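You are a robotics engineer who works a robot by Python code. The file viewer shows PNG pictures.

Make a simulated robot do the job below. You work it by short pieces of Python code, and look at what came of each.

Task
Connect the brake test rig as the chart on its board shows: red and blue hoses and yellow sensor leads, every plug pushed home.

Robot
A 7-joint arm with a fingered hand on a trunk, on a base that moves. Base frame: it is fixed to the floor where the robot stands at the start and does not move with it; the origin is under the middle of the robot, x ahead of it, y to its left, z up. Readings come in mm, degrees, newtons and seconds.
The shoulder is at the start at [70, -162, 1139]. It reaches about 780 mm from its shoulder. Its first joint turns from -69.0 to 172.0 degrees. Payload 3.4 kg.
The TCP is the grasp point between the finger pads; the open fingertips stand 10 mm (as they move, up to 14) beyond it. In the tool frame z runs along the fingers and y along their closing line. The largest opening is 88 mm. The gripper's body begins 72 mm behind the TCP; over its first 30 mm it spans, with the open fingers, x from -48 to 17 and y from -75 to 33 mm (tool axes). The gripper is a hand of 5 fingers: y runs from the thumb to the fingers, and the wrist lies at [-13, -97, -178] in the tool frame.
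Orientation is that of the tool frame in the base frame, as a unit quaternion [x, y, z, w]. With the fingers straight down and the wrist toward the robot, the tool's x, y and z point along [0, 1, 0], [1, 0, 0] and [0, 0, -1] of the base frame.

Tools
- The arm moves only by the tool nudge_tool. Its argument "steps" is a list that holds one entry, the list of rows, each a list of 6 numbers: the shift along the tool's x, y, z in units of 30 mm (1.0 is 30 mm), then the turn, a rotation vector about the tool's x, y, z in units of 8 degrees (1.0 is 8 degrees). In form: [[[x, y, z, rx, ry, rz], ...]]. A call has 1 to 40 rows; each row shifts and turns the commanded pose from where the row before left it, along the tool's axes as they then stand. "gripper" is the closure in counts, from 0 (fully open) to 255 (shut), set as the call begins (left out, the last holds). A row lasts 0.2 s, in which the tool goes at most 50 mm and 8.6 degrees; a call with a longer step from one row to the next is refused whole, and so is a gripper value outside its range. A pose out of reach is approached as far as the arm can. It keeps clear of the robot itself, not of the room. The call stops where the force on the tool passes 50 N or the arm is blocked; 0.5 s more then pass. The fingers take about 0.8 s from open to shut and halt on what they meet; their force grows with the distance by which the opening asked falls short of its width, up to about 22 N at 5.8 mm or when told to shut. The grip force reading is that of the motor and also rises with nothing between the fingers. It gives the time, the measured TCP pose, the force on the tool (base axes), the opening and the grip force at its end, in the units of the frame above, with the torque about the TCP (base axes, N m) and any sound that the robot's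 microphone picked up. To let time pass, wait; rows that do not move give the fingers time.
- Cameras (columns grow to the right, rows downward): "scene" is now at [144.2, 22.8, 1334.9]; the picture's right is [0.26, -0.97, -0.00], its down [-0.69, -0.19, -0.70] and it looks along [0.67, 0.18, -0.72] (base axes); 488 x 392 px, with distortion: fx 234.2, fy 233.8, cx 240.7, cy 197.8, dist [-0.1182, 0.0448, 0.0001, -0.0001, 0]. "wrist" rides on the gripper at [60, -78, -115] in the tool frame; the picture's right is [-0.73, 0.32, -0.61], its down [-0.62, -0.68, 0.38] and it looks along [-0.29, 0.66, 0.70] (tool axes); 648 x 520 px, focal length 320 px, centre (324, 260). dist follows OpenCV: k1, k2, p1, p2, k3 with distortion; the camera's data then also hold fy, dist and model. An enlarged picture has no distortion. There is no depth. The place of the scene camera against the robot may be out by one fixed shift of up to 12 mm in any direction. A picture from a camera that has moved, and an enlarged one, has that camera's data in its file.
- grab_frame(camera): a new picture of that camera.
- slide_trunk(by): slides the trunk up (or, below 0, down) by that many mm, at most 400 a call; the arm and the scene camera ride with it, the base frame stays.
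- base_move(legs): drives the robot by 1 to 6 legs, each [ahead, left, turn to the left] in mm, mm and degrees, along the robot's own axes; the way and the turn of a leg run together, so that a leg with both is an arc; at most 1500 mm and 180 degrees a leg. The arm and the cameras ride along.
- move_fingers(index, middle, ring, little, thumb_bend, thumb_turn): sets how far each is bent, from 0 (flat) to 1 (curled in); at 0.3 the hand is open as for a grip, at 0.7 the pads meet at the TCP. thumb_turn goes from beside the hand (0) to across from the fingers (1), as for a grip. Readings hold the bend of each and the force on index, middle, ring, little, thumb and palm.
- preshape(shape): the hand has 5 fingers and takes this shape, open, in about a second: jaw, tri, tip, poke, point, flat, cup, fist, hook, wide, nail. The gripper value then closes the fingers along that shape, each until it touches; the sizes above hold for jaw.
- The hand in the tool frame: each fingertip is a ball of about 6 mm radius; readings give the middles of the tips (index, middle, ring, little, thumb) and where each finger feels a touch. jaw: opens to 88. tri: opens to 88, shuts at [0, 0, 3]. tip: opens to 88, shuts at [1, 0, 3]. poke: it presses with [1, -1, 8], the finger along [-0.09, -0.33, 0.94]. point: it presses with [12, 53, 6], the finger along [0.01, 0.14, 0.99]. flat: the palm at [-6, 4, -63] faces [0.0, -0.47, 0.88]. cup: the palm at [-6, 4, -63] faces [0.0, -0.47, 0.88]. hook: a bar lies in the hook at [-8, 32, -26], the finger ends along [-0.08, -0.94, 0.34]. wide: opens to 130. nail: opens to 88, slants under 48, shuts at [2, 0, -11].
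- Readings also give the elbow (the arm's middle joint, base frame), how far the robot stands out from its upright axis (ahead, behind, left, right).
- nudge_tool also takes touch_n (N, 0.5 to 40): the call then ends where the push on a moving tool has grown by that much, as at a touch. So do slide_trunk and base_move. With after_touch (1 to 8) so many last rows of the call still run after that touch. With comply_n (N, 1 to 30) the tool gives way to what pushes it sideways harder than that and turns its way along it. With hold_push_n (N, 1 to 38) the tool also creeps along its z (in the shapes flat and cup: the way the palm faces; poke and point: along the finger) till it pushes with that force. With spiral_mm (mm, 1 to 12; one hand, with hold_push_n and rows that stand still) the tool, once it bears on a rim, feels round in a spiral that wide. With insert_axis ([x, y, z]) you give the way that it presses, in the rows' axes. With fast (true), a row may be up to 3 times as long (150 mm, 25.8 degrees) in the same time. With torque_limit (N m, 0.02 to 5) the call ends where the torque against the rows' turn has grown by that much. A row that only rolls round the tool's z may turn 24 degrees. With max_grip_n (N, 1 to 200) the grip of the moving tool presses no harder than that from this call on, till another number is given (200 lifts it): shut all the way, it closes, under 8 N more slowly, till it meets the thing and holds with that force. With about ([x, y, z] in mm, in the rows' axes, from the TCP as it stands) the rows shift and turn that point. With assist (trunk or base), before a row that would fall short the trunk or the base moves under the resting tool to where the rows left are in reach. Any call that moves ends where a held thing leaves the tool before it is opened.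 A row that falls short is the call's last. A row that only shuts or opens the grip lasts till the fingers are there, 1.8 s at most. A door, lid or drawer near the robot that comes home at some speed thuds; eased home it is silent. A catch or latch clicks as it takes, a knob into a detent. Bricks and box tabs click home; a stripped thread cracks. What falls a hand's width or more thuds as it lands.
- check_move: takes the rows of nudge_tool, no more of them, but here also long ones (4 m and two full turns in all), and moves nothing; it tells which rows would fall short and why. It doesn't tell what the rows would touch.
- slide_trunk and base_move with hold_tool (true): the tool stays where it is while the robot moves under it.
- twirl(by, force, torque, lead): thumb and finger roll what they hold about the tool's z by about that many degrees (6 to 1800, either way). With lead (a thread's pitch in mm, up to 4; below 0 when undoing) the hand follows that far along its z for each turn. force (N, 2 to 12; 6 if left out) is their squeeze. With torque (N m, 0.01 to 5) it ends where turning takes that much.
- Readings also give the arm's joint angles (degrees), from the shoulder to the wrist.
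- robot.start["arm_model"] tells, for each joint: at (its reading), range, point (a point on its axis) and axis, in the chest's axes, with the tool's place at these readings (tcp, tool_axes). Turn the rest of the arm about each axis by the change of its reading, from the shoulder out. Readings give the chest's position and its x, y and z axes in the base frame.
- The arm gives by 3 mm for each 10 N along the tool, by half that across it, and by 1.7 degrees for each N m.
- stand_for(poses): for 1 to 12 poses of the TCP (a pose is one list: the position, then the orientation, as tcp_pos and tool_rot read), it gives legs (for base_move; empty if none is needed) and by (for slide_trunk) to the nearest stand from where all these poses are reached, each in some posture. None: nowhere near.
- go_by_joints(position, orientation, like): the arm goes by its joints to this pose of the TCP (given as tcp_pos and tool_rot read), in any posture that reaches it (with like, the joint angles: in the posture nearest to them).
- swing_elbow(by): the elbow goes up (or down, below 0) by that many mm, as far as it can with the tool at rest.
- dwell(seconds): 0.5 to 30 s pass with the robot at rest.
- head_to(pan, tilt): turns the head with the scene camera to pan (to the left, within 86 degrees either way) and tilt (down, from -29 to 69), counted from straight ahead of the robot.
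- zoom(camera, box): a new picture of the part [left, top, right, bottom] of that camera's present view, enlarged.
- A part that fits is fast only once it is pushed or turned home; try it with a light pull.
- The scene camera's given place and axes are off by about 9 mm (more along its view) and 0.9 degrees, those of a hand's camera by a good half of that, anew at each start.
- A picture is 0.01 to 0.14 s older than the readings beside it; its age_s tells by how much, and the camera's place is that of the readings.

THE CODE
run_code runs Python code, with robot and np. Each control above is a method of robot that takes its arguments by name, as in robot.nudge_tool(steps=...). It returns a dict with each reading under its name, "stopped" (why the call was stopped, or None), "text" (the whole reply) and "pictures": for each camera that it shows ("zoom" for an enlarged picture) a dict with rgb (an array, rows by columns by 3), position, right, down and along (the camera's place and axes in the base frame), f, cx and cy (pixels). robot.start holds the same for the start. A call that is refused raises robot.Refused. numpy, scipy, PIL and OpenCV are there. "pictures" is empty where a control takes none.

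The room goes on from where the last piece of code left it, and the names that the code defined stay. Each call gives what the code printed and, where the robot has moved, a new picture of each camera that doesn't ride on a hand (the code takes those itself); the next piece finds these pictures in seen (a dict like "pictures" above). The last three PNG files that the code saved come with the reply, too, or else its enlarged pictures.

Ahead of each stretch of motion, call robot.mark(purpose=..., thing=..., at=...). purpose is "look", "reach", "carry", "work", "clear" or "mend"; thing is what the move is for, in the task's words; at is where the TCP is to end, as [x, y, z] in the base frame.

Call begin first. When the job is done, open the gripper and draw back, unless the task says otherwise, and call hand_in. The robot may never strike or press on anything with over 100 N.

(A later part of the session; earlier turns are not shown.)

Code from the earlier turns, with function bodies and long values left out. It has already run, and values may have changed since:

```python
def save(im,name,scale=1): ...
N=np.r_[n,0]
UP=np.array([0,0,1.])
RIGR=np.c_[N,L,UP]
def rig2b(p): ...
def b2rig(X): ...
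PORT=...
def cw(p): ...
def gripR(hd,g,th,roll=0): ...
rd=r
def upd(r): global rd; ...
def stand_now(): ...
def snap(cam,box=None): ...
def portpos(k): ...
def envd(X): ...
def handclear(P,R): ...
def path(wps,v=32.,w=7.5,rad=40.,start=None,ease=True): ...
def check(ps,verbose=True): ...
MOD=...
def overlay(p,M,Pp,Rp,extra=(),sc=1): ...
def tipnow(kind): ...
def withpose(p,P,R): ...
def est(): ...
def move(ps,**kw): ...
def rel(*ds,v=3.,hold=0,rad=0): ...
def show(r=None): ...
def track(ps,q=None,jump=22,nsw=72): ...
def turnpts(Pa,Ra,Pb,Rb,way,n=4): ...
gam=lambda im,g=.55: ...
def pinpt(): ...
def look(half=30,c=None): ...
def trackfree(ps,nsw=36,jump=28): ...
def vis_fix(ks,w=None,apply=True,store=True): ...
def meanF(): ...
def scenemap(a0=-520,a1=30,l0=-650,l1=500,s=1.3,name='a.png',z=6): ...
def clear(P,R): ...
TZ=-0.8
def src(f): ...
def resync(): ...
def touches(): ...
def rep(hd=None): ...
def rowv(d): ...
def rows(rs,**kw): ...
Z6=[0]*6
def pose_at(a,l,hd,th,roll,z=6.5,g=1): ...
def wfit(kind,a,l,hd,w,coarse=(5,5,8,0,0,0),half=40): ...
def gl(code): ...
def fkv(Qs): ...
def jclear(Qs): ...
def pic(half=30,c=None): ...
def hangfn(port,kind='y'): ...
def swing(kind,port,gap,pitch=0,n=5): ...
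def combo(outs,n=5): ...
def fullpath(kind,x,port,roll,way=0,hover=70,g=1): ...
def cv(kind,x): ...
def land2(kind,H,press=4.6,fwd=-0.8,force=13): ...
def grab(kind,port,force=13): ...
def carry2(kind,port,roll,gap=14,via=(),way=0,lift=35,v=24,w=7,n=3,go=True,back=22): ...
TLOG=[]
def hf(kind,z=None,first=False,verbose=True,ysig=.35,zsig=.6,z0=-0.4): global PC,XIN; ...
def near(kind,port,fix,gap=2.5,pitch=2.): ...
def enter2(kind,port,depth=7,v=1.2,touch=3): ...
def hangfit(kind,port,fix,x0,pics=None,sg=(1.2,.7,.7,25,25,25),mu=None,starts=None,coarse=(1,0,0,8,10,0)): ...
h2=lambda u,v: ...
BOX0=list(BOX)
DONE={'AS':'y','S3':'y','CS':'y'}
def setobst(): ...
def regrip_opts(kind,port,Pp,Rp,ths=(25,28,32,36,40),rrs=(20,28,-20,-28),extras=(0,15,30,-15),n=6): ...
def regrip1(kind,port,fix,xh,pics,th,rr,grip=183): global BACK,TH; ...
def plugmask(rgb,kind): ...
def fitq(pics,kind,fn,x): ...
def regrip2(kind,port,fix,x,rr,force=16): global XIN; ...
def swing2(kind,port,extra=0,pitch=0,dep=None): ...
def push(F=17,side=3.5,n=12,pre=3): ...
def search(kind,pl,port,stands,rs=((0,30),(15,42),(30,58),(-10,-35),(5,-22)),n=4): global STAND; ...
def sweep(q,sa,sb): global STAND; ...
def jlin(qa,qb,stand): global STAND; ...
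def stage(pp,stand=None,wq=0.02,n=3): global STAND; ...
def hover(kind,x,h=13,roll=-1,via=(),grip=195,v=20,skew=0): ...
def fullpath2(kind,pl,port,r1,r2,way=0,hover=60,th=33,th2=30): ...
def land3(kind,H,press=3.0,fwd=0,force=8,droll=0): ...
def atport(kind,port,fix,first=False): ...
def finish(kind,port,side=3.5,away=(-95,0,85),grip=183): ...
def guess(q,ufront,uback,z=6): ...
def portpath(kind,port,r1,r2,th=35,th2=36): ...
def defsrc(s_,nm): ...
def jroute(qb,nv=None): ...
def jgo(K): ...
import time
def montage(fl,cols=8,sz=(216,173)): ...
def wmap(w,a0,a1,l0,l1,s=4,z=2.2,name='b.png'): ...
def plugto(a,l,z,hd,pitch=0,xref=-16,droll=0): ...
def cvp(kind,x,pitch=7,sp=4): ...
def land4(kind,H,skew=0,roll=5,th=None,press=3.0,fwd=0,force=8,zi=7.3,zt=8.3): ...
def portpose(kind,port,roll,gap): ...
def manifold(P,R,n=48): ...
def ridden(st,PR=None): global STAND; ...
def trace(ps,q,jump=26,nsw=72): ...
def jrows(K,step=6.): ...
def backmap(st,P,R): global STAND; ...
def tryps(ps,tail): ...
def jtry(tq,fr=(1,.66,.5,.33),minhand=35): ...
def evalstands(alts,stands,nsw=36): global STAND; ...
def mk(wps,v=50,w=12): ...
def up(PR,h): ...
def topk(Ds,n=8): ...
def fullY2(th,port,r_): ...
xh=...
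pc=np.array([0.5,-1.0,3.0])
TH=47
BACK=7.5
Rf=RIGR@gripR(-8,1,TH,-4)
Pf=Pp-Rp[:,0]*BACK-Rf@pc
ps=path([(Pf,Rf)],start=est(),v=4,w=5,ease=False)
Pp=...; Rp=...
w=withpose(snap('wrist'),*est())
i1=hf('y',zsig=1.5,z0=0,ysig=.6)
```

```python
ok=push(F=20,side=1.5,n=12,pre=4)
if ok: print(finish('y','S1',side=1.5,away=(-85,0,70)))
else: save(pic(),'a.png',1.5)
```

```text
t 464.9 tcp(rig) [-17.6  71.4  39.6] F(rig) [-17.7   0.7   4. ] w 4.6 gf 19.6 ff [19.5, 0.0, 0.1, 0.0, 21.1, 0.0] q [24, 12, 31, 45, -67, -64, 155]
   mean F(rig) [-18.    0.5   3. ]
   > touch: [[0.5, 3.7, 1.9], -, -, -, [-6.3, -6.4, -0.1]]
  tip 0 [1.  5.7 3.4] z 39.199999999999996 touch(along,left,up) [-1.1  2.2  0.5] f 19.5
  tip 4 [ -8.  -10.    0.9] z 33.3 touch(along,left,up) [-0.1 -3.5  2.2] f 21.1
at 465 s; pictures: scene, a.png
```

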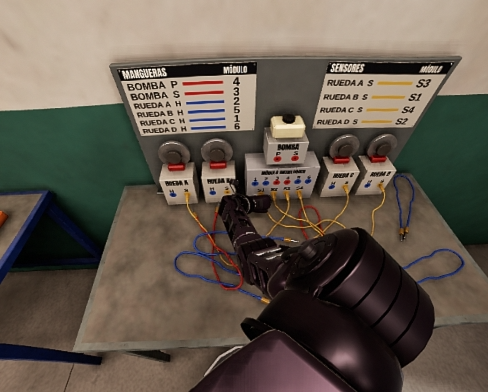

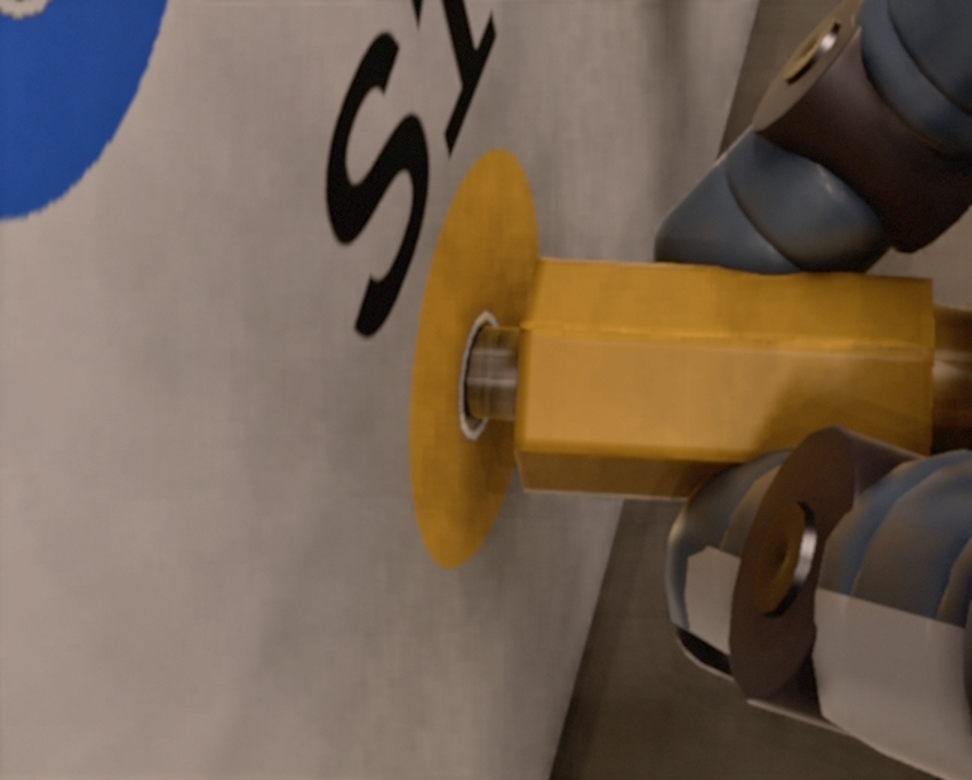

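```python
print(rd['text'])
def mouthT(port):
    F=meanF(); T=np.array(rd['wrist_torque'])@RIGR*1000; r_=b2rig(est()[0])-b2rig(portpos(port)); return (T+np.cross(r_,F)).round(),T.round(),F
print(mouthT('S1'))
w=withpose(snap('wrist'),*est()); vis_fix(['2'],w,store=False); w,z=look(30,portpos('S1')-N*14)
xh3,_=hangfit('y','S1',[],[7.4,0,0,2,-2,-36],pics=[z],sg=(1,.7,.7,6,6,10),starts=(-5,0,5))
save(gam(overlay(z,MOD['y'],*hangfn('S1')(xh3)),.7),'a.png',1.5)
```

```text
time_s: 464.9
tcp_pos: [681.5, 270.5, 920.6]
tool_rot: [0.914, 0.072, 0.398, 0.006]
ft_force: [-17.2, -4.1, 4.0]
mean force: [-17.5, -4.4, 2.99]
wrist_torque: [0.06, 0.05, -0.03]
width: 4.6
grasp_force: 19.6
shape: tip
bend: [0.69, 1.0, 1.0, 1.0, 0.64, 1.0]
finger forces: [19.5, 0.0, 0.1, 0.0, 21.1, 0.0]
fingertips: [[1.0, 5.7, 3.4], [-6.8, -2.0, -48.9], [-20.6, -4.1, -54.7], [-30.7, -4.6, -59.4], [-8.0, -10.0, 0.9]]
touch: [[0.5, 3.7, 1.9], -, -, -, [-6.3, -6.4, -0.1]]
joint angles: [23.6, 12.1, 30.9, 45.0, -67.1, -64.3, 154.7]
elbow: [328.4, 236.3, 1136.2]
joints allow a turn about the tool's z of: [190.0, -190.0]
trunk travel left (down, up): [-885.0, 55.0]
robot x, y, heading: [18.5, 161.5, 62.4]
stands out: [475.0, 261.0, 261.0, 554.0]
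chest position: [13.1, 158.2, 1398.8]
chest axes: [[0.4639, 0.8859, 0.0024], [-0.8859, 0.4639, -0.0014], [-0.0023, -0.0015, 1.0]]
head pan, tilt: [-49.9, 50.0]
(array([  59.,   55., -106.]), array([ 71.,  32., -30.]), array([-18.038,   0.487,   2.99 ]))
  hole 2 off(l,z) [-2.03 -0.13] r 3.75 46
  fix [ 0.59  0.6  -0.62]
   66.1 [  7.6  -0.   -0.    6.9  -5.2 -41.5]
   64.2 [  7.7  -0.1  -0.2   9.4  -8.1 -41.8]
   62.6 [  7.5   0.1   0.1   6.5  -4.7 -48.7]
at 465 s; pictures: a.png
```

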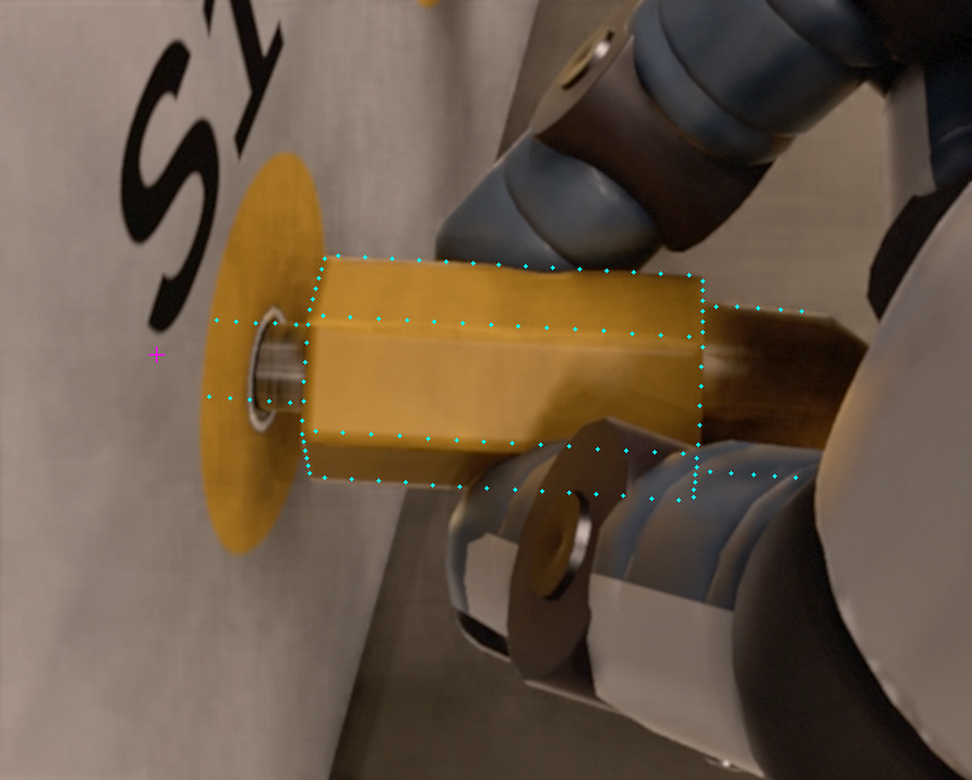

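```python
def steer(dl,dz,dyaw=0,F=19,n=5,hold=3):
    P,R=est(); ax=(R.T@N).tolist(); r0=np.array(rowv((0,dl/n,dz/n))); r0[3:]=(R.T@UP)*dyaw/n/8
    r=rows([r0.tolist()]*n+[Z6]*hold,hold_push_n=F,insert_axis=ax); rep(); return 'heard' in r['text']
ok=steer(3.5,1.8,-4); print(mouthT('S1'))
if ok: print(finish('y','S1',side=4,away=(-85,0,70)))
else: save(pic(),'a.png',1.5)
```

```text
t 467.0 tcp(rig) [-14.6  73.1  40.1] F(rig) [-19.1  -3.6   3. ] w 4.6 gf 19.6 ff [21.6, 0.0, 0.1, 0.0, 19.7, 0.0] q [28, 13, 31, 38, -69, -67, 160]
   mean F(rig) [-17.5  -3.1   2.1]
   > touch: [[0.0, 4.6, 4.2], -, -, -, [-7.8, -3.7, 0.4]]
  tip 0 [0.8 8.4 4. ] z 39.19 touch(along,left,up) [ 0.4  3.7 -1. ] f 21.6
  tip 4 [-9.  -7.9 -0.1] z 33.769999999999996 touch(along,left,up) [ 0.3 -4.3  0.8] f 19.7
(array([ 27.,  52., -88.]), array([ 26.,  55., -90.]), array([-17.513,  -3.087,   2.08 ]))
at 467 s; pictures: scene, a.png
```

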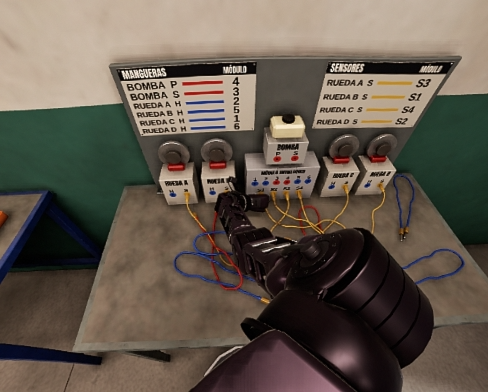

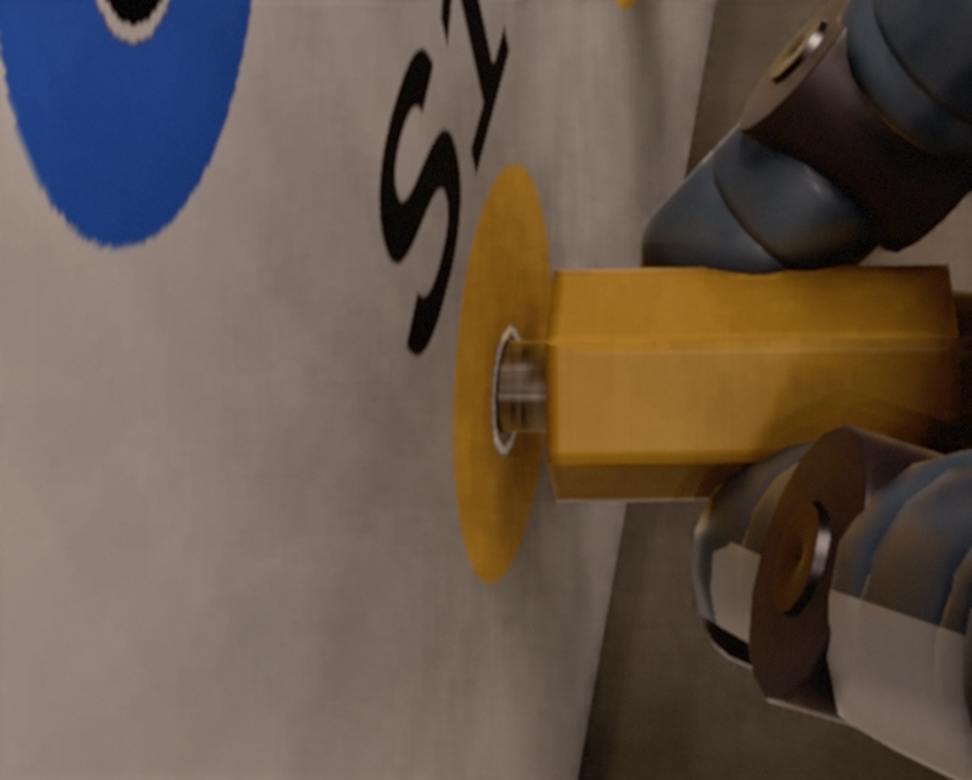

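```python
def unload(k=1.55):
    F=meanF(); rows([rowv((F[0]/k/4,F[1]/2.2/4,F[2]/2.2/4))]*4+[Z6]*3); return meanF()
F=unload(); print(F)
if abs(F[0])<4.5:
    TH=41; BACK=18; Pp,Rp=hangfn('S1')(np.array([7.5,0,0,5.5,-4.5,-40]))
    Rf=RIGR@gripR(-8,1,TH,-2); Pf=Pp-Rp[:,0]*BACK-Rf@np.array([0.5,-1.5,3.0]); P,R=est()
    ps=[(P,R)]*4+path([(Pf,Rf)],start=est(),v=5,w=4,ease=False)[1:]
    if check(ps):
        move(ps+[ps[-1]],gripper=195); rep()
        w=withpose(snap('wrist'),*est()); vis_fix(['2','1'],w,store=False); w,z=look(34,Pp-N*5)
        xh2,_=hangfit('y','S1',[],[7.5,0,0,5.5,-4.5,-40],pics=[z],sg=(1,.5,.5,3,3,10),starts=(-4,0,4)); Pp,Rp=hangfn('S1')(xh2); print('target - pinch',((Pp-Rp[:,0]*BACK-pinpt())@RIGR).round(1))
        save(gam(overlay(z,MOD['y'],Pp,Rp,extra=[pinpt(),Pp-Rp[:,0]*BACK]),.7),'a.png',1.5)
```

```text
t 468.5 tcp(rig) [-17.   72.4  41.9] F(rig) [-3.3 -1.   0.1] w 4.5 gf 20.4 ff [21.1, 0.0, 0.1, 0.0, 20.2, 0.0] q [26, 12, 31, 44, -68, -68, 157]
   mean F(rig) [-2.4 -1.1 -0.2]
   > touch: [[0.0, 5.4, 4.1], -, -, -, [-6.5, -5.5, -0.2]]
[-2.376 -1.141 -0.19 ]
7 rows; hand clearance 10.8 | every row is in reach
meas-plan [-1.   1.6  0.7] 0.36 t 471.7 tcp(rig) [-36.3  72.   37.3] F(rig) [ 0.3 -0.2  0.1] w 23.0 gf 0.1 ff [0.0, 0.0, 0.1, 0.0, 0.1, 0.1] q [20, 8, 34, 57, -61, -68, 142]
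  tip 0 [-0.2 16.2  2.9] z 36.37 touch(along,left,up) None f 0.0
  tip 4 [  0.2 -17.2   1.7] z 36.26 touch(along,left,up) None f 0.1
  hole 2 off(l,z) [-3.45 -1.3 ] r 3.77 43
  hole 1 off(l,z) [-2.63 -1.13] r 3.77 45
  fix [ 1.05  1.42 -0.03]
   85.8 [  8.    0.3   0.1   4.7  -2.8 -48.1]
   66.4 [  8.2  -0.   -0.2   5.7  -4.  -30.3]
   63.6 [  8.   -0.1  -0.1   4.9  -3.1 -24.5]
target - pinch [ 0.9 -0.8  0.7]
at 472 s; pictures: scene, a.png
```

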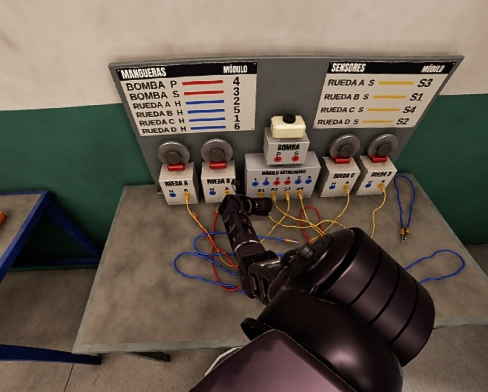

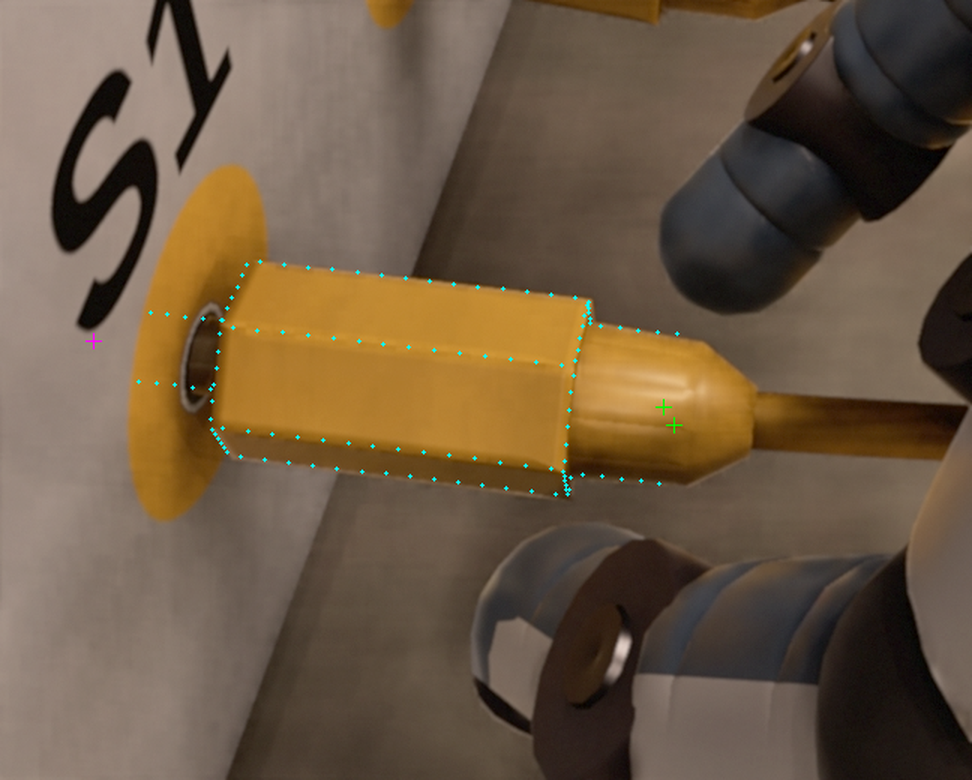

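```python
rows([rowv((1.3,-.8,.2))]+[Z6]*4,gripper=255,max_grip_n=14); rep(); print(mouthT('S1'))
rows([rowv((.3,1.0,.7))]*2+[Z6]*3); rep(); print(mouthT('S1'), b2rig(pinpt()))
ok=steer(1.5,0,0,F=14,n=4,hold=4); print(mouthT('S1'))
if ok: print(finish('y','S1',side=1.5,away=(-80,0,70)))
else: save(pic(),'a.png',1.5)
```

```text
t 473.1 tcp(rig) [-33.9  70.5  37.1] F(rig) [-0.5  0.8 -0.6] w 8.1 gf 6.1 ff [5.3, 0.1, 0.0, 0.1, 5.2, 0.0] q [20, 9, 34, 57, -61, -67, 142]
   mean F(rig) [-0.2  0.3  0.2]
   > touch: [[3.1, 0.7, 1.1], -, -, -, [1.9, -8.9, 2.1]]
  tip 0 [0.7 2.9 2.7] z 36.76 touch(along,left,up) [1.1 2.2 2.7] f 5.3
  tip 4 [ -1.3 -12.9   1.8] z 35.51 touch(along,left,up) [ 2.  -4.2  2. ] f 5.2
(array([ 4., 28.,  0.]), array([ 5., 19., 10.]), array([-0.187,  0.26 ,  0.25 ]))
t 474.7 tcp(rig) [-33.3  72.2  39.2] F(rig) [-2.3 -1.1 -0.5] w 4.6 gf 14.0 ff [11.3, 0.0, 0.0, 0.1, 10.4, 0.0] q [20, 9, 34, 57, -61, -68, 142]
   mean F(rig) [-3.  -0.8 -0.7]
   > touch: [[2.4, 1.3, 2.1], -, -, -, [0.9, -8.1, 1.4]]
  tip 0 [0.7 2.9 2.7] z 39.04 touch(along,left,up) [1.1 1.5 1.5] f 11.3
  tip 4 [ -1.  -11.7   1.5] z 38.25 touch(along,left,up) [ 0.9 -3.7  1.5] f 10.4
(array([ 10., -40., -19.]), array([  7., -12., -40.]), array([-3.015, -0.827, -0.67 ])) [-31.727  76.833  37.844]
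t 476.5 tcp(rig) [-30.6  73.6  38.3] F(rig) [-10.3  -1.7  -0.3] w 0.8 gf 13.8 ff [16.4, 0.0, 0.2, 0.1, 12.2, 0.1] q [22, 10, 34, 54, -61, -67, 143]
   mean F(rig) [-10.8  -2.3  -0.5]
   > touch: [[2.5, 2.2, 0.9], -, -, -, [-0.3, -7.6, -0.2]]
   > heard: snap
  tip 0 [1.3 4.3 4.4] z 37.089999999999996 touch(along,left,up) [-1.1  2.4  3.3] f 16.4
  tip 4 [-1.8 -9.7  0.9] z 37.14 touch(along,left,up) [ 0.1 -2.1  1.9] f 12.2
(array([-20., -26., -18.]), array([-22.,  -4., -70.]), array([-10.752,  -2.272,  -0.51 ]))
t 477.7 tcp(rig) [-31.2  72.4  38.3] F(rig) [ 2.4 -1.6 -0.2] w 0.7 gf 13.9 ff [13.3, 0.0, 0.0, 0.0, 11.9, 0.0] q [21, 9, 34, 56, -61, -67, 143]
   mean F(rig) [ 1.6 -1.8  0.2]
   > touch: [[2.6, 1.6, -1.3], -, -, -, [1.2, -7.4, -0.6]]
t 478.4 tcp(rig) [-31.2  72.5  38.2] F(rig) [ 2.3 -2.7 -0.8] w 0.7 gf 13.5 ff [13.2, 0.0, 0.1, 0.1, 12.0, 0.1] q [21, 9, 34, 56, -61, -67, 143]
   mean F(rig) [ 2.2 -1.   0. ]
   > touch: [[2.3, 1.3, -0.9], -, -, -, [1.0, -6.8, -1.3]]
PULL 2.2
8 rows; hand clearance 11.8 | every row is in reach
meas-plan [-3.8 -0.5  2.2] 0.14 t 481.1 tcp(rig) [-115.9   72.3  109.8] F(rig) [-0.7  0.2  0. ] w 25.2 gf 0.1 ff [0.0, 0.1, 0.0, 0.0, 0.0, 0.0] q [7, -3, 33, 96, -58, -81, 124]
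True
at 481 s; pictures: scene, a.png
```

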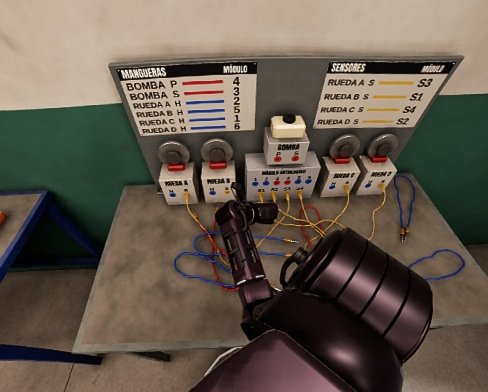

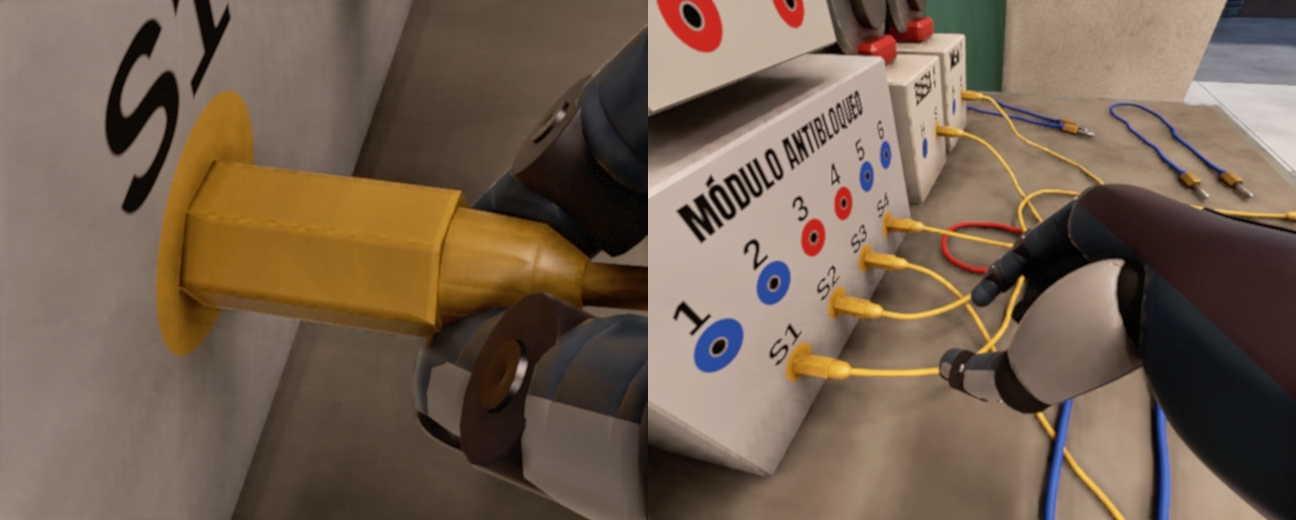

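```python
s0=stand_now(); print(np.round(s0))
for z_ in (520,545,570):
    st=tuple(s0[:3])+(z_,)
    for nm,end in (('R2',(-325,-68,110)),('B2',(-333,122,122)),('B1',(-238,45,100))):
        mid=((-436+end[0])/2,(-219+end[1])/2,150)
        pp=mk([up(pose_at(-436,-219,175,12,1),70),pose_at(-436,-219,175,12,1),pose_at(*mid,12,1,30),pose_at(*end,12,1,14),pose_at(end[0]-5,end[1]+8,end[2],32,10,10)])
        STAND=st; b,qs=trackfree(pp,72,26); STAND=None
        print(z_,nm,round(b),None if qs is None else qs[[0,-1]].round().astype(int).tolist())
    for r_ in (0,15):
        STAND=st; b,qs=trackfree(mk([pose_at(-160,170,45,33,r_,75),pose_at(-60,202,0,34,r_,60),pose_at(-6,202,0,34,r_,58)]),72,26); STAND=None
        print('    BS',r_,round(b),None if qs is None else qs[[0,-1]].round().astype(int).tolist())
full=scenemap(-520,30,-350,450,1.4,'b.png')
```

```text
[-685.  145.   47.  518.]
520 R2 14 [[120, 102, 120, 70, 46, 67, -1], [143, 105, 120, 81, 73, 46, 48]]
520 B2 12 [[-48, 79, -77, 70, 50, 69, -3], [12, 74, -92, 102, 110, 27, 4]]
520 B1 12 [[-48, 79, -77, 70, 50, 69, -3], [18, 78, -103, 90, 104, 35, 35]]
    BS 0 8 [[-15, 6, 17, 109, -25, -62, 96], [44, 0, 61, 39, -94, -58, 137]]
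    BS 15 9 [[70, 67, -134, 110, 8, -61, -159], [72, 39, -134, 56, 67, -55, -163]]
545 R2 15 [[121, 107, 126, 64, 38, 64, 5], [155, 109, 107, 74, 73, 47, 50]]
545 B2 14 [[-52, 74, -65, 64, 43, 66, 3], [-14, 67, -58, 96, 104, 16, 1]]
545 B1 14 [[-52, 74, -65, 64, 43, 66, 3], [-42, 51, -5, 83, 133, -5, -31]]
    BS 0 -999 [[66, 53, -139, 104, 10, -78, -154], [44, 9, 41, 21, -80, -62, 151]]
    BS 15 12 [[-11, 3, 28, 105, -5, -62, 83], [37, 2, 53, 47, -64, -55, 129]]
570 R2 14 [[-51, 68, -59, 56, 35, 65, 8], [-18, 66, -81, 66, 73, 49, 53]]
570 B2 14 [[-51, 68, -59, 56, 35, 65, 8], [5, 65, -85, 89, 99, 25, 14]]
570 B1 13 [[-51, 68, -59, 56, 35, 65, 8], [-36, 48, -8, 76, 141, -9, -42]]
    BS 0 -99 None
    BS 15 15 [[-12, 6, 23, 99, -5, -57, 90], [38, 6, 52, 35, -68, -51, 138]]
at 481 s; pictures: b.png
```

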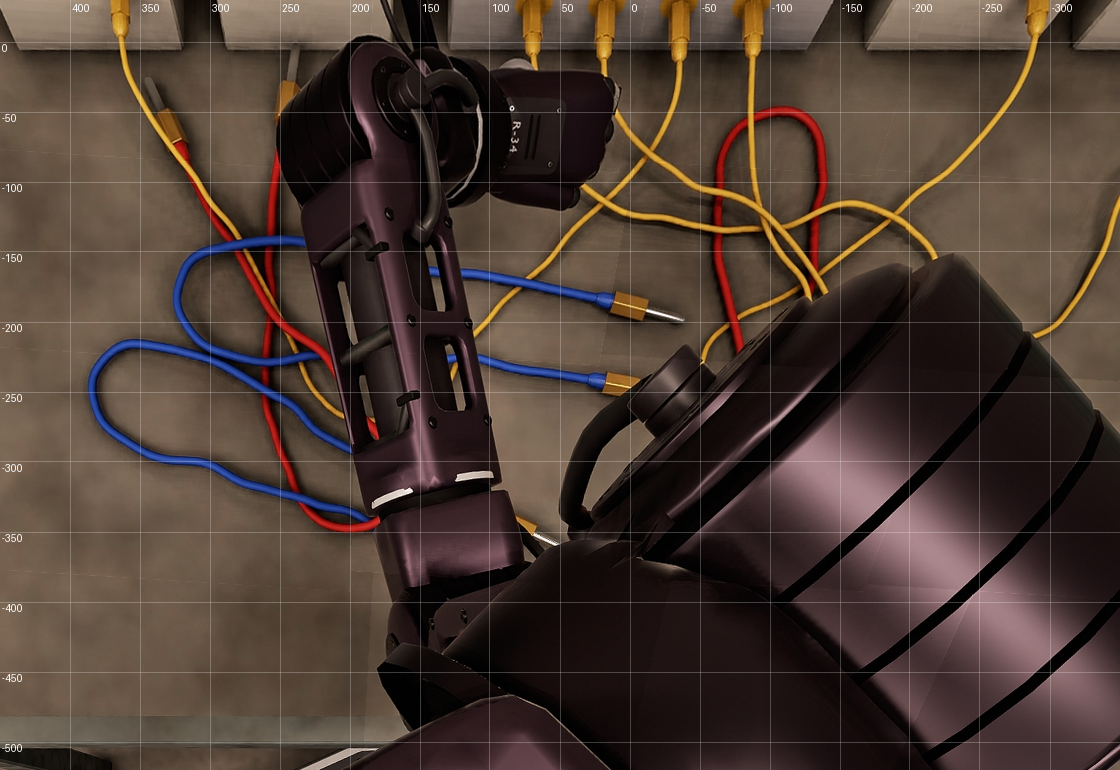

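```python
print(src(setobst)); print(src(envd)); print(BOX0); print(MOD)
D0=dict(DONE)
def clr_table(port,extra):
    DONE.clear(); DONE.update(D0); DONE.update({p_:'h' for p_ in extra}); setobst(); l_,h_=b2rig(portpos(port))[1:]
    for th in (15,22,30,38):
        print('  ',port,extra,'th',th,[int(round(handclear(*pose_at(-29,l_,0,th,r_,h_-TZ)))) for r_ in (-25,-12,0,12,25)])
    DONE.clear(); DONE.update(D0); setobst()
clr_table('BS',[]); clr_table('BH',['BS']); clr_table('3',[]); clr_table('3',['2']); clr_table('3',['4']); clr_table('3',['2','4']); clr_table('1',['2']); clr_table('6',['5']); clr_table('S',['P']); clr_table('P',['S'])
```

```text
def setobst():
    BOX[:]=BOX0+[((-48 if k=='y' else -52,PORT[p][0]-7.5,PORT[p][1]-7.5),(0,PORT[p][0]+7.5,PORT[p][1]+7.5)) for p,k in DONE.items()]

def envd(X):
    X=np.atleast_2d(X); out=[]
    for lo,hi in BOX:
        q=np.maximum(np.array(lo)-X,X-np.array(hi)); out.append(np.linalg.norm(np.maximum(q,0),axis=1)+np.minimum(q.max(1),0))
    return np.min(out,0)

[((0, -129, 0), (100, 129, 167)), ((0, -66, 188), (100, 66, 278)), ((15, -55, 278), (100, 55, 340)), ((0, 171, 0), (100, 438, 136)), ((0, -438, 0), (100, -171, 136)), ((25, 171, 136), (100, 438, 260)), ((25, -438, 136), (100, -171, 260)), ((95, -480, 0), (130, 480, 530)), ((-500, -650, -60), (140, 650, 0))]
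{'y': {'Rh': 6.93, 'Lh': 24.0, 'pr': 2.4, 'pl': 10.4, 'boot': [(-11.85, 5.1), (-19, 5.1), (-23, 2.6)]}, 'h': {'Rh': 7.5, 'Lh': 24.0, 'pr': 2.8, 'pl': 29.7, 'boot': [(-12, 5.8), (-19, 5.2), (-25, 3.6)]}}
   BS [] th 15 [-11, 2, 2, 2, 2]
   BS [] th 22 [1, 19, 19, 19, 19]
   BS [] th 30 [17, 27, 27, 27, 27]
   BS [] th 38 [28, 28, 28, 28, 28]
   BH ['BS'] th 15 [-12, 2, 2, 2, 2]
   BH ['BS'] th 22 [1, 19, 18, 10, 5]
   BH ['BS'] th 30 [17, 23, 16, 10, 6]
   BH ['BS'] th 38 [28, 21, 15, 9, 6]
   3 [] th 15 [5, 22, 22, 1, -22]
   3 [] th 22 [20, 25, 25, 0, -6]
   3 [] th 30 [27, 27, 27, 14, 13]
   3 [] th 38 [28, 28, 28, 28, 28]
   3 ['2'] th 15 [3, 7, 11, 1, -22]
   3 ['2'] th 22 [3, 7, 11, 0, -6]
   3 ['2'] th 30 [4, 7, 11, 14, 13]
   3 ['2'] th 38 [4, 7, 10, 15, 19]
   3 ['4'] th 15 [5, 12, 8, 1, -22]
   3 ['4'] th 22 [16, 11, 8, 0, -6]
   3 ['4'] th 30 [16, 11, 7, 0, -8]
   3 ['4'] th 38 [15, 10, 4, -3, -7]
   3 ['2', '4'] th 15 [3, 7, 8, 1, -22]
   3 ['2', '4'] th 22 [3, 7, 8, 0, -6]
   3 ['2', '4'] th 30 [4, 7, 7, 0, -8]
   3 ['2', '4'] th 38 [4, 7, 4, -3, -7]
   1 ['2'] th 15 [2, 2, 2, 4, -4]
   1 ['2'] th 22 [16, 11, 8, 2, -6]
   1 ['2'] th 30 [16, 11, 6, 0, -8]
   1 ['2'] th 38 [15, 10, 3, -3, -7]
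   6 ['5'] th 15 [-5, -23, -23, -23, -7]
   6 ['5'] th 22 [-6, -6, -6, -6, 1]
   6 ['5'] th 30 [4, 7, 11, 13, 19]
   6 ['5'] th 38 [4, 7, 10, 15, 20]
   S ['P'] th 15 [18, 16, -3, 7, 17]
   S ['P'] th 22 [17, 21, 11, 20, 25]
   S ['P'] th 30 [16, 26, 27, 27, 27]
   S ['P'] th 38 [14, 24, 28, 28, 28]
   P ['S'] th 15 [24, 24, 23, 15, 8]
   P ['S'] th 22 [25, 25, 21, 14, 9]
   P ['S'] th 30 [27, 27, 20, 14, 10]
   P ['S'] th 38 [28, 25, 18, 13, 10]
at 481 s; pictures: none, as the robot has not moved
```

```python
def hosepath(pl,port,r_=-6,th=28,g=1,way=0,th0=None):
    a_,l_,hd=pl; c_,s_=np.cos(np.radians(hd)),np.sin(np.radians(hd)); pl_,ph=PORT[port]
    A=pose_at(a_-17*c_,l_-17*s_,hd,th,1*g,7.5,g); B_=pose_at(-95,pl_,0,th,r_*g,ph+8,g); C_=pose_at(-20,pl_,0,th,r_*g,ph,g)
    return mk([up(A,60),A,up(A,45)]+turnpts(*up(A,45),*B_,way,3)+[C_])
PLS={'B1a':(-188,0,-100),'B1b':(-245,8,-99),'B2a':(-350,78,-111),'B2b':(-390,105,-111),'R1a':(-60,328,20),'R1b':(-42,243,0)}
SG=[(a_,l_,h_,z_) for a_ in (-680,) for l_ in (75,150,225,300,375) for h_ in (-45,-30,-15,0,15,30,45,60) for z_ in (340,420,500,570)]
t0=time.time(); DD={}
for nm,port in (('B1a','2'),('B1b','AH'),('B2a','5'),('B2b','BH')):
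    for g in (1,-1):
        DD[nm,port,g]=evalstands([(g,hosepath(PLS[nm],port,g=g))],SG); print(nm,port,g); topk([DD[nm,port,g]],3)
print(time.time()-t0)
```

```text
B1a 2 1
(-680, 300, 60, 340) [(16, 1)]
       [129  62 117  77  -5  66  -1] [107  39 116  98 -30  -8 -39]
(-680, 225, 60, 340) [(15, 1)]
       [-49 124 -54  85 -10  65  11] [ -22  123  -49  102 -112   53    8]
(-680, 150, 60, 340) [(14, 1)]
       [-49 129 -43  89 -11  66  23] [ -31  124  -31  102 -105   62    8]
B1a 2 -1
(-680, 300, 45, 340) [(16, -1)]
       [ 40 119 -90 128  29 -62  92] [ 37 103 -84  61   9  55  37]
(-680, 150, 60, 570) [(16, -1)]
       [-17   1  49  99 -26 -65  22] [ -23   52   21   42  132  -48 -135]
(-680, 300, 45, 420) [(14, -1)]
       [-35 114 -49 119  14 -54 136] [  77   93 -133   50   17   56   28]
B1b AH 1
(-680, 375, 60, 340) [(17, 1)]
       [136  66 102  84  -4  55 -11] [ 93   2 123  90  21  26 -58]
(-680, 300, 60, 340) [(13, 1)]
       [128  56 113  95   0  52  -6] [ 93  -1 126  79  10  38 -45]
(-680, 300, 60, 420) [(12, 1)]
       [ 77  48 130  86  46  60 -33] [ 77  -1 119  67  26  41 -47]
B1b AH -1
(-680, 375, 45, 570) [(31, -1)]
       [-34  10  51  92  -3 -46  11] [  18   43  -24   40  120  -33 -124]
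(-680, 300, 45, 570) [(27, -1)]
       [-29   5  45 101 -13 -54  16] [ 38  44 -73  38  -9  20  40]
(-680, 300, 60, 570) [(24, -1)]
       [-42   4  50  98  -9 -50  29] [ 14  58 -51  46   3  19  30]
B2a 5 1
(-680, 375, 60, 340) [(33, 1)]
       [133  58 103 111   9  41 -12] [117  72 103  68 -70 -12 -14]
(-680, 300, 60, 340) [(24, 1)]
       [135  51 113 120   4  39   4] [104  57 110  84 -53 -16 -21]
(-680, 225, 60, 420) [(23, 1)]
       [-25 108 -52 116 -45  44  64] [ -21  107  -65   86 -126   39   14]
B2a 5 -1
(-680, 75, 0, 340) [(0, -1)]
       [ 115  -21 -131  113   94  -80  135] [  88   34 -108   56  -32   42   74]
(-680, 75, 0, 420) [(-1, -1)]
       [  99  -23 -139  105   85  -82  138] [  78   29 -106   44  -26   42   62]
(-680, 75, 15, 500) [(-5, -1)]
       [  84   -9 -146  102   75  -83  147] [  65   45 -102   44  -14   38   47]
B2b BH 1
(-680, 375, 60, 340) [(21, 1)]
       [ 109   51  113  123 -140  -40  140] [ 73  11 105  99 -82 -32  51]
(-680, 375, 60, 570) [(16, 1)]
       [   5   79 -102   84  -37   35   39] [  39   61 -109   52 -124   57    7]
(-680, 375, 45, 420) [(14, 1)]
       [  77   21  129  117 -111  -56  133] [  77   -1  119   85 -126  -16   94]
B2b BH -1
(-680, 375, 45, 500) [(6, -1)]
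       [-57   2  27 131 -22 -75  49] [  -6   55    7   51  117  -49 -122]
(-680, 375, 30, 500) [(4, -1)]
       [-44   4  20 132 -27 -77  34] [ 41  58 -74  47 -20  37  43]
(-680, 300, 60, 570) [(4, -1)]
       [ -52   -5   22  118  149   74 -116] [ 14  64 -89  32  53  47   9]
34.533260345458984
at 481 s; pictures: none, as the robot has not moved
```

```python
TH=9; BACK=17
robot.mark(purpose='reach',thing='yellow plug for RUEDA B S',at=rig2b([-436,-219,7]).tolist())
upd(robot.slide_trunk(by=45.)); resync(); show()
pp=mk([up(pose_at(-436,-219,175,TH,1),70),pose_at(-436,-219,175,TH,1),pose_at(-400,-190,150,TH,1,22),pose_at(-320,-106,100,TH,1,14),pose_at(-322,-96,105,32,10,12)])
cand=stage(pp,None,n=2); K=jroute(cand[0])
h_,e_,b_,_=jclear(np.vstack([np.linspace(a_,c_,12) for a_,c_ in zip(K[:-1],K[1:])]))
if h_[2:].min()>30 and e_.min()>40 and jgo(K):
    w=withpose(snap('wrist'),*est()); wmap(w,-500,-200,-340,-20,3); save(gam(w['rgb'],.8),'a.png',1.3)
```

```text
t 482.3 tcp(rig) [-116.1   73.8  153.5] F(rig) [-0.3 -0.4  0.2] w 25.2 gf 0.1 ff [0.0, 0.0, 0.1, 0.0, 0.1, 0.0] q [7, -3, 32, 96, -58, -81, 124]
[-52  70 -62  61  43  65   1] margin 14
    arm first {'hand': -37, 'elbow': 157, 'body': 8, 'dev': 251, 'len': 845, 'sink': 138} sweep (81, -685)
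    base first sweep (114, -685) {'hand': -37, 'elbow': 157, 'body': 8, 'dev': 251, 'len': 845, 'sink': 138}
[-38  72 -84  61  53  69  -3] margin 12
    arm first {'hand': -37, 'elbow': 151, 'body': 8, 'dev': 303, 'len': 980, 'sink': 139} sweep (81, -685)
    base first sweep (114, -685) {'hand': -37, 'elbow': 151, 'body': 8, 'dev': 303, 'len': 980, 'sink': 139}
cost [1454] len 534 clear hand/elbow/body 54.0 180.0 8.0
   [  7  -3  32  96 -58 -81 124] [-116.   74.  153.]
   [-50  56   8  91  13 -22  64] [-171.  -44.   63.]
   [-58  78 -14  78  18  25  34] [-224.  -80.   70.]
   [-52  70 -62  61  43  65   1] [-435. -222.   79.]
meas-plan [-0.3 -0.5  0.7] t 484.6 tcp(rig) [-171.   -43.6   63.5] F(rig) [ 0.7  0.6 -0.8] w 25.2 gf 0.2 ff [0.1, 0.1, 0.1, 0.0, 0.0, 0.0] q [-51, 57, 8, 91, 11, -22, 66]
meas-plan [-0.1  1.  -0.1] t 486.7 tcp(rig) [-224.6  -79.2   71.4] F(rig) [-0.  -0.1  1. ] w 25.2 gf 0.0 ff [0.0, 0.0, 0.1, 0.0, 0.0, 0.1] q [-58, 79, -14, 78, 19, 25, 33]
meas-plan [-0.6 -1.2  0.5] t 488.6 tcp(rig) [-436.4 -223.7   81.1] F(rig) [0.1 0.2 0.3] w 25.2 gf 0.0 ff [0.0, 0.0, 0.0, 0.0, 0.0, 0.1] q [-51, 71, -65, 62, 45, 65, 0]
at 489 s; pictures: scene, b.png, a.png
```

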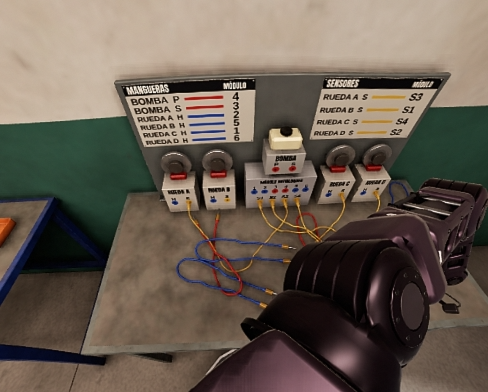

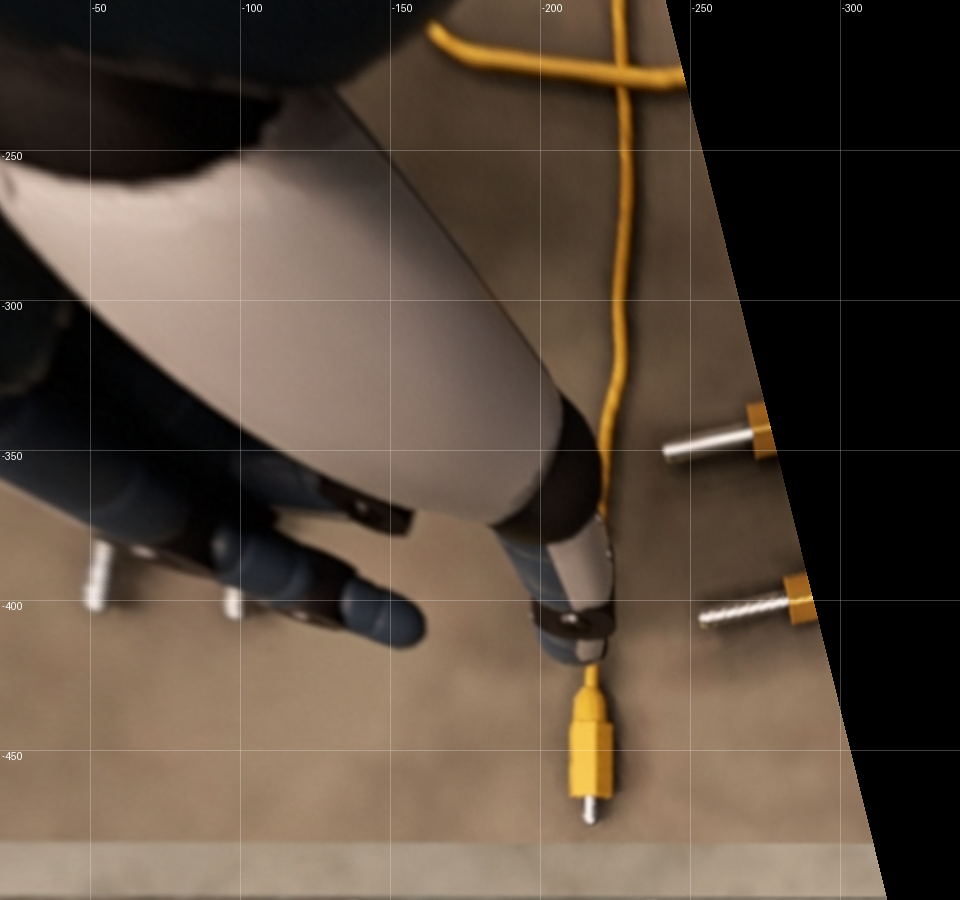

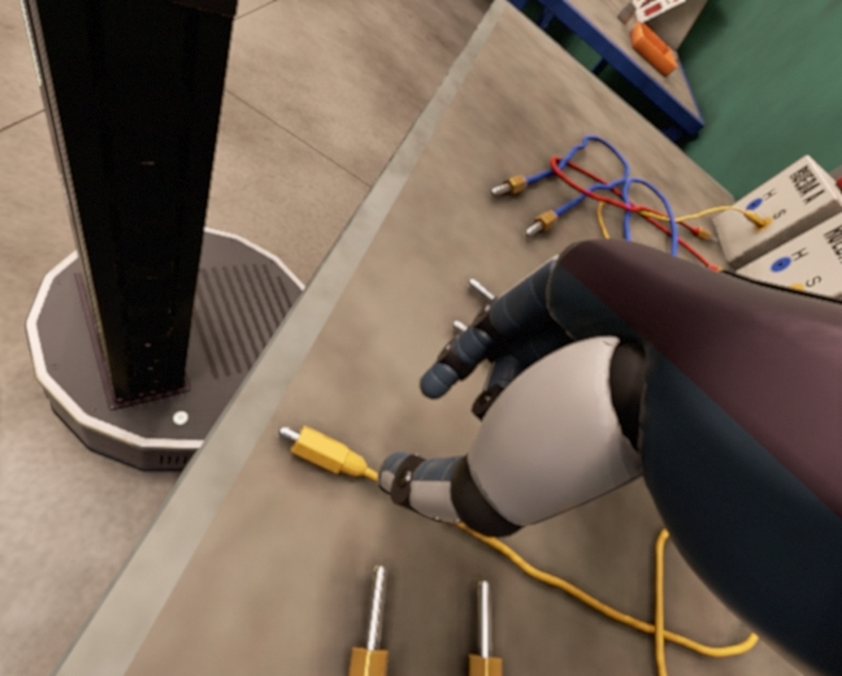

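```python
def rescale(H,h):
    cam_=cw(withpose(snap('wrist'),*est()))['position']; u=H['B']-cam_; H['B']=cam_+u*((rig2b([0,0,h])[2]-cam_[2])/u[2]); return H
g_=guess(cw(w),(301/1.3,442/1.3),(343/1.3,462/1.3)); x2b,i1=wfit('y',*g_,w); x2b[3:]=[TZ-1,0,0]; print(x2b)
H=hover('y',x2b,h=11,roll=1,grip=192); H=rescale(H,TZ-1.2+6); print(b2rig(H['B']))
if land4('y',H,roll=1,press=2.3,fwd=-.3,force=9,zi=6.4,zt=7.2): H2=cv('y',np.r_[H['x'][:3],TZ-1.2,0,0])
```

```text
96.3 [-453.61 -218.5  -180.11   -0.74   -1.76    0.29]
   95.9 [-453.6  -218.5  -180.14   -0.73   -1.91    0.34]
   87.2 [-453.72 -218.65 -180.86   -0.32   -1.03    2.28]
[-453.608 -218.499 -180.111   -1.8      0.       0.   ]
7 rows; hand clearance 8.7 | every row is in reach
meas-plan [-0.4  0.   0.6] 0.42 t 490.2 tcp(rig) [-435.6 -217.    18.8] F(rig) [ 0.1 -0.2  0.3] w 23.3 gf 0.0 ff [0.0, 0.0, 0.0, 0.0, 0.1, 0.0] q [-38, 59, -68, 41, 31, 66, 8]
   92.0 [ 0.2   1.32 -1.26 -1.9   3.82 -4.22]
   92.0 [ 0.2   1.32 -1.26 -1.9   3.83 -4.23]
   65.5 [ 0.35  1.53 -1.65 -2.72  5.44 -4.43]
boot - pinch (along,left,up) [  0.44   0.05 -12.02] yaw -2.1
[-436.436 -217.738    4.   ]
6 rows; hand clearance 7.8 | every row is in reach
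meas-plan [-0.7  0.3  1.5] 0.46 t 491.9 tcp(rig) [-436.8 -217.6    6.6] F(rig) [0.6 0.7 6.8] w 19.4 gf 0.1 ff [4.1, 0.1, 0.0, 0.1, 5.0, 0.0] q [-36, 55, -68, 34, 30, 68, 11]
   mean F(rig) [-0.   0.5  8. ]
   > touch: [[-1.1, 9.1, 5.4], -, -, -, [-3.2, -9.6, 6.4]]
  tip 0 [ 1.6 10.   1.9] z 6.85 touch(along,left,up) [-2.1  0.9 -3.9] f 4.1
  tip 4 [  0.9 -10.3   0.4] z 8.5 touch(along,left,up) [-3.1 -0.6 -6.6] f 5.0
   86.6 [-0.89  2.28 -0.58 -2.29  3.93 -6.49]
   86.0 [-0.92  2.23 -0.5  -2.23  3.87 -6.44]
   83.3 [-0.88  2.25 -0.54 -2.5   4.23 -6.48]
boot - pinch (along,left,up) [-0.5  -1.38 -2.29] yaw -2.5
at 492 s; pictures: scene, a.png
```

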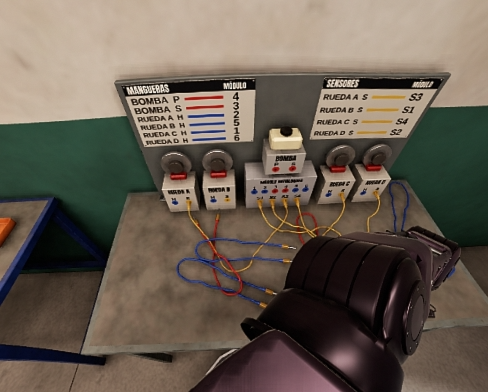

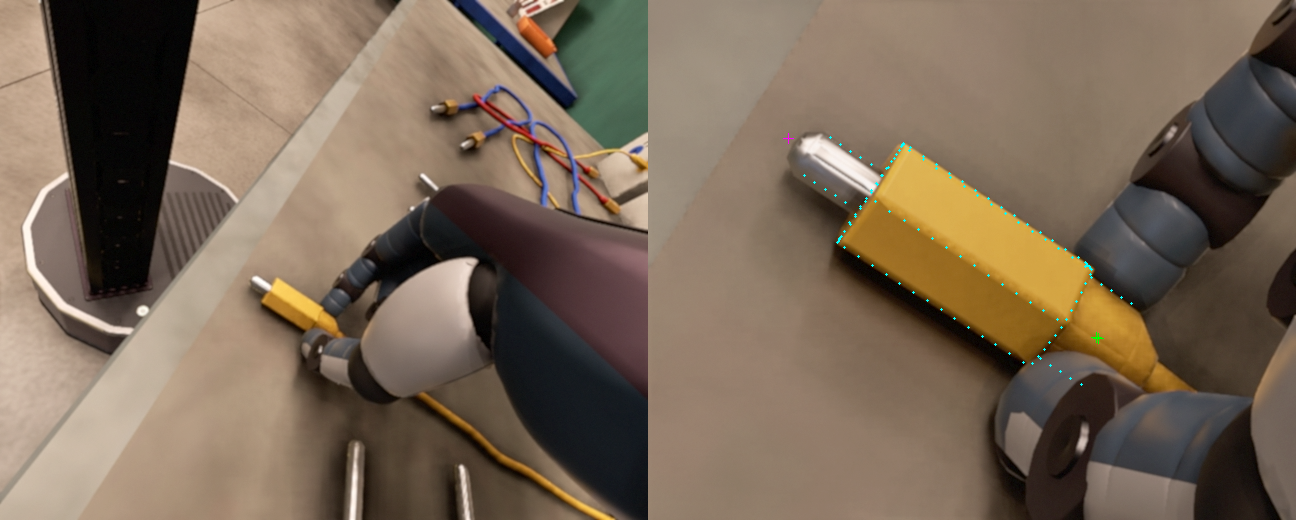

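```python
rows([Z6]*3,gripper=255,max_grip_n=9); rep(H2['hd'])
robot.mark(purpose='carry',thing='yellow plug for RUEDA B S, its boot onto the red hose to raise it for a firm grip',at=rig2b([-320,-106,14]).tolist())
F=meanF()[2]; rows([rowv((0,0,F/3)),rowv((0,0,4)),rowv((0,0,7))]); rep(H2['hd'])
i1=hf('y',first=True); T=touches()
if T[0] is not None and T[4] is not None:
    P,R=est(); m1=plugto(-405,-195,27,152,pitch=2); m2=plugto(-355,-148,30,120,pitch=2); m3=plugto(-322,-107,24,100,pitch=3)
    ps=path([(P+UP*5,R),m1,m2,m3],v=14,w=6,start=est(),rad=25); b,qs=track(ps,jump=30); print(round(b),qs[-1].round())
    if check(ps):
        move(ps); rep(100)
        i1=hf('y'); w=withpose(snap('wrist'),*est()); wmap(w,-390,-250,-180,-40,5,z=2.5)
save(np.hstack([gam(snap('wrist')['rgb'],.8),i1]),'a.png')
```

```text
t 493.0 tcp(rig) [-436.7 -217.8    6.7] F(rig) [ 1.7 -0.8  6.2] w 14.9 gf 8.8 ff [7.3, 0.0, 0.1, 0.0, 8.8, 0.0] q [-36, 55, -68, 34, 31, 68, 10]
   mean F(rig) [ 0.3 -0.7  6.8]
   > touch: [[0.9, 6.3, 3.3], -, -, -, [-1.0, -7.8, 5.3]]
  tip 0 [1.5 8.2 1.5] z 6.8999999999999995 touch(along,left,up) [-0.4  1.9 -1.8] f 7.3
  tip 4 [  0.9 -10.3   0.4] z 8.18 touch(along,left,up) [-1.  -2.5 -5.2] f 8.8
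t 494.1 tcp(rig) [-435.4 -216.2   19.5] F(rig) [0.5 0.3 0.2] w 11.5 gf 4.1 ff [2.1, 0.1, 0.0, 0.1, 2.1, 0.1] q [-39, 59, -67, 42, 32, 65, 8]
   > touch: [[1.1, 5.0, 4.0], -, -, -, [0.9, -5.1, 2.7]]
  tip 0 [0.7 8.7 3.2] z 16.8 touch(along,left,up) [ 0.4  3.7 -0.7] f 2.1
  tip 4 [ 1.5 -9.8  2. ] z 18.37 touch(along,left,up) [-0.3 -4.7 -0.9] f 2.1
   71.6 [-0.1 -0.1 -0.4 -3.7  4.3 -4.9] tip [-474.9 -212.3   12.5]
plug axis [-0.992  0.095 -0.083] centre [-452.7 -214.4   14.4] in tool [17.3  1.2  7.5]
  PC [ 1.03 -0.02  3.12]
18 [-33.  72. -67.  84. 108.  51.   8.]
15 rows; hand clearance 20.6 | every row is in reach
meas-plan [-0.1 -1.8  1.3] 0.25 t 497.6 tcp(rig) [-322.2 -110.9   28.5] F(rig) [ 0.   0.1 -0.7] w 12.3 gf 3.8 ff [2.4, 0.1, 0.1, 0.0, 2.5, 0.0] q [-50, 69, -44, 85, 103, 44, 5]
   > touch: [[1.4, 3.9, 2.5], -, -, -, [-0.4, -6.0, 3.2]]
  tip 0 [0.5 7.8 2.1] z 26.53 touch(along,left,up) [ 0.7  4.  -0.2] f 2.4
  tip 4 [-0.1 -9.8  1.7] z 27.1 touch(along,left,up) [ 0.2 -3.8 -1.6] f 2.5
   94.7 [-0.3  0.1 -0.8  0.8  6.  -5.7] tip [-332.3  -72.4   21.4]
   87.9 [ 0.2  0.  -0.9  3.2  2.  -5.1] tip [-334.   -72.3   24. ]
plug axis [-0.249  0.965 -0.078] centre [-326.7  -94.1   23.1] in tool [16.7 -0.9  7.9]
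  PC [ 0.64 -0.54  2.78]
at 498 s; pictures: scene, b.png, a.png
```

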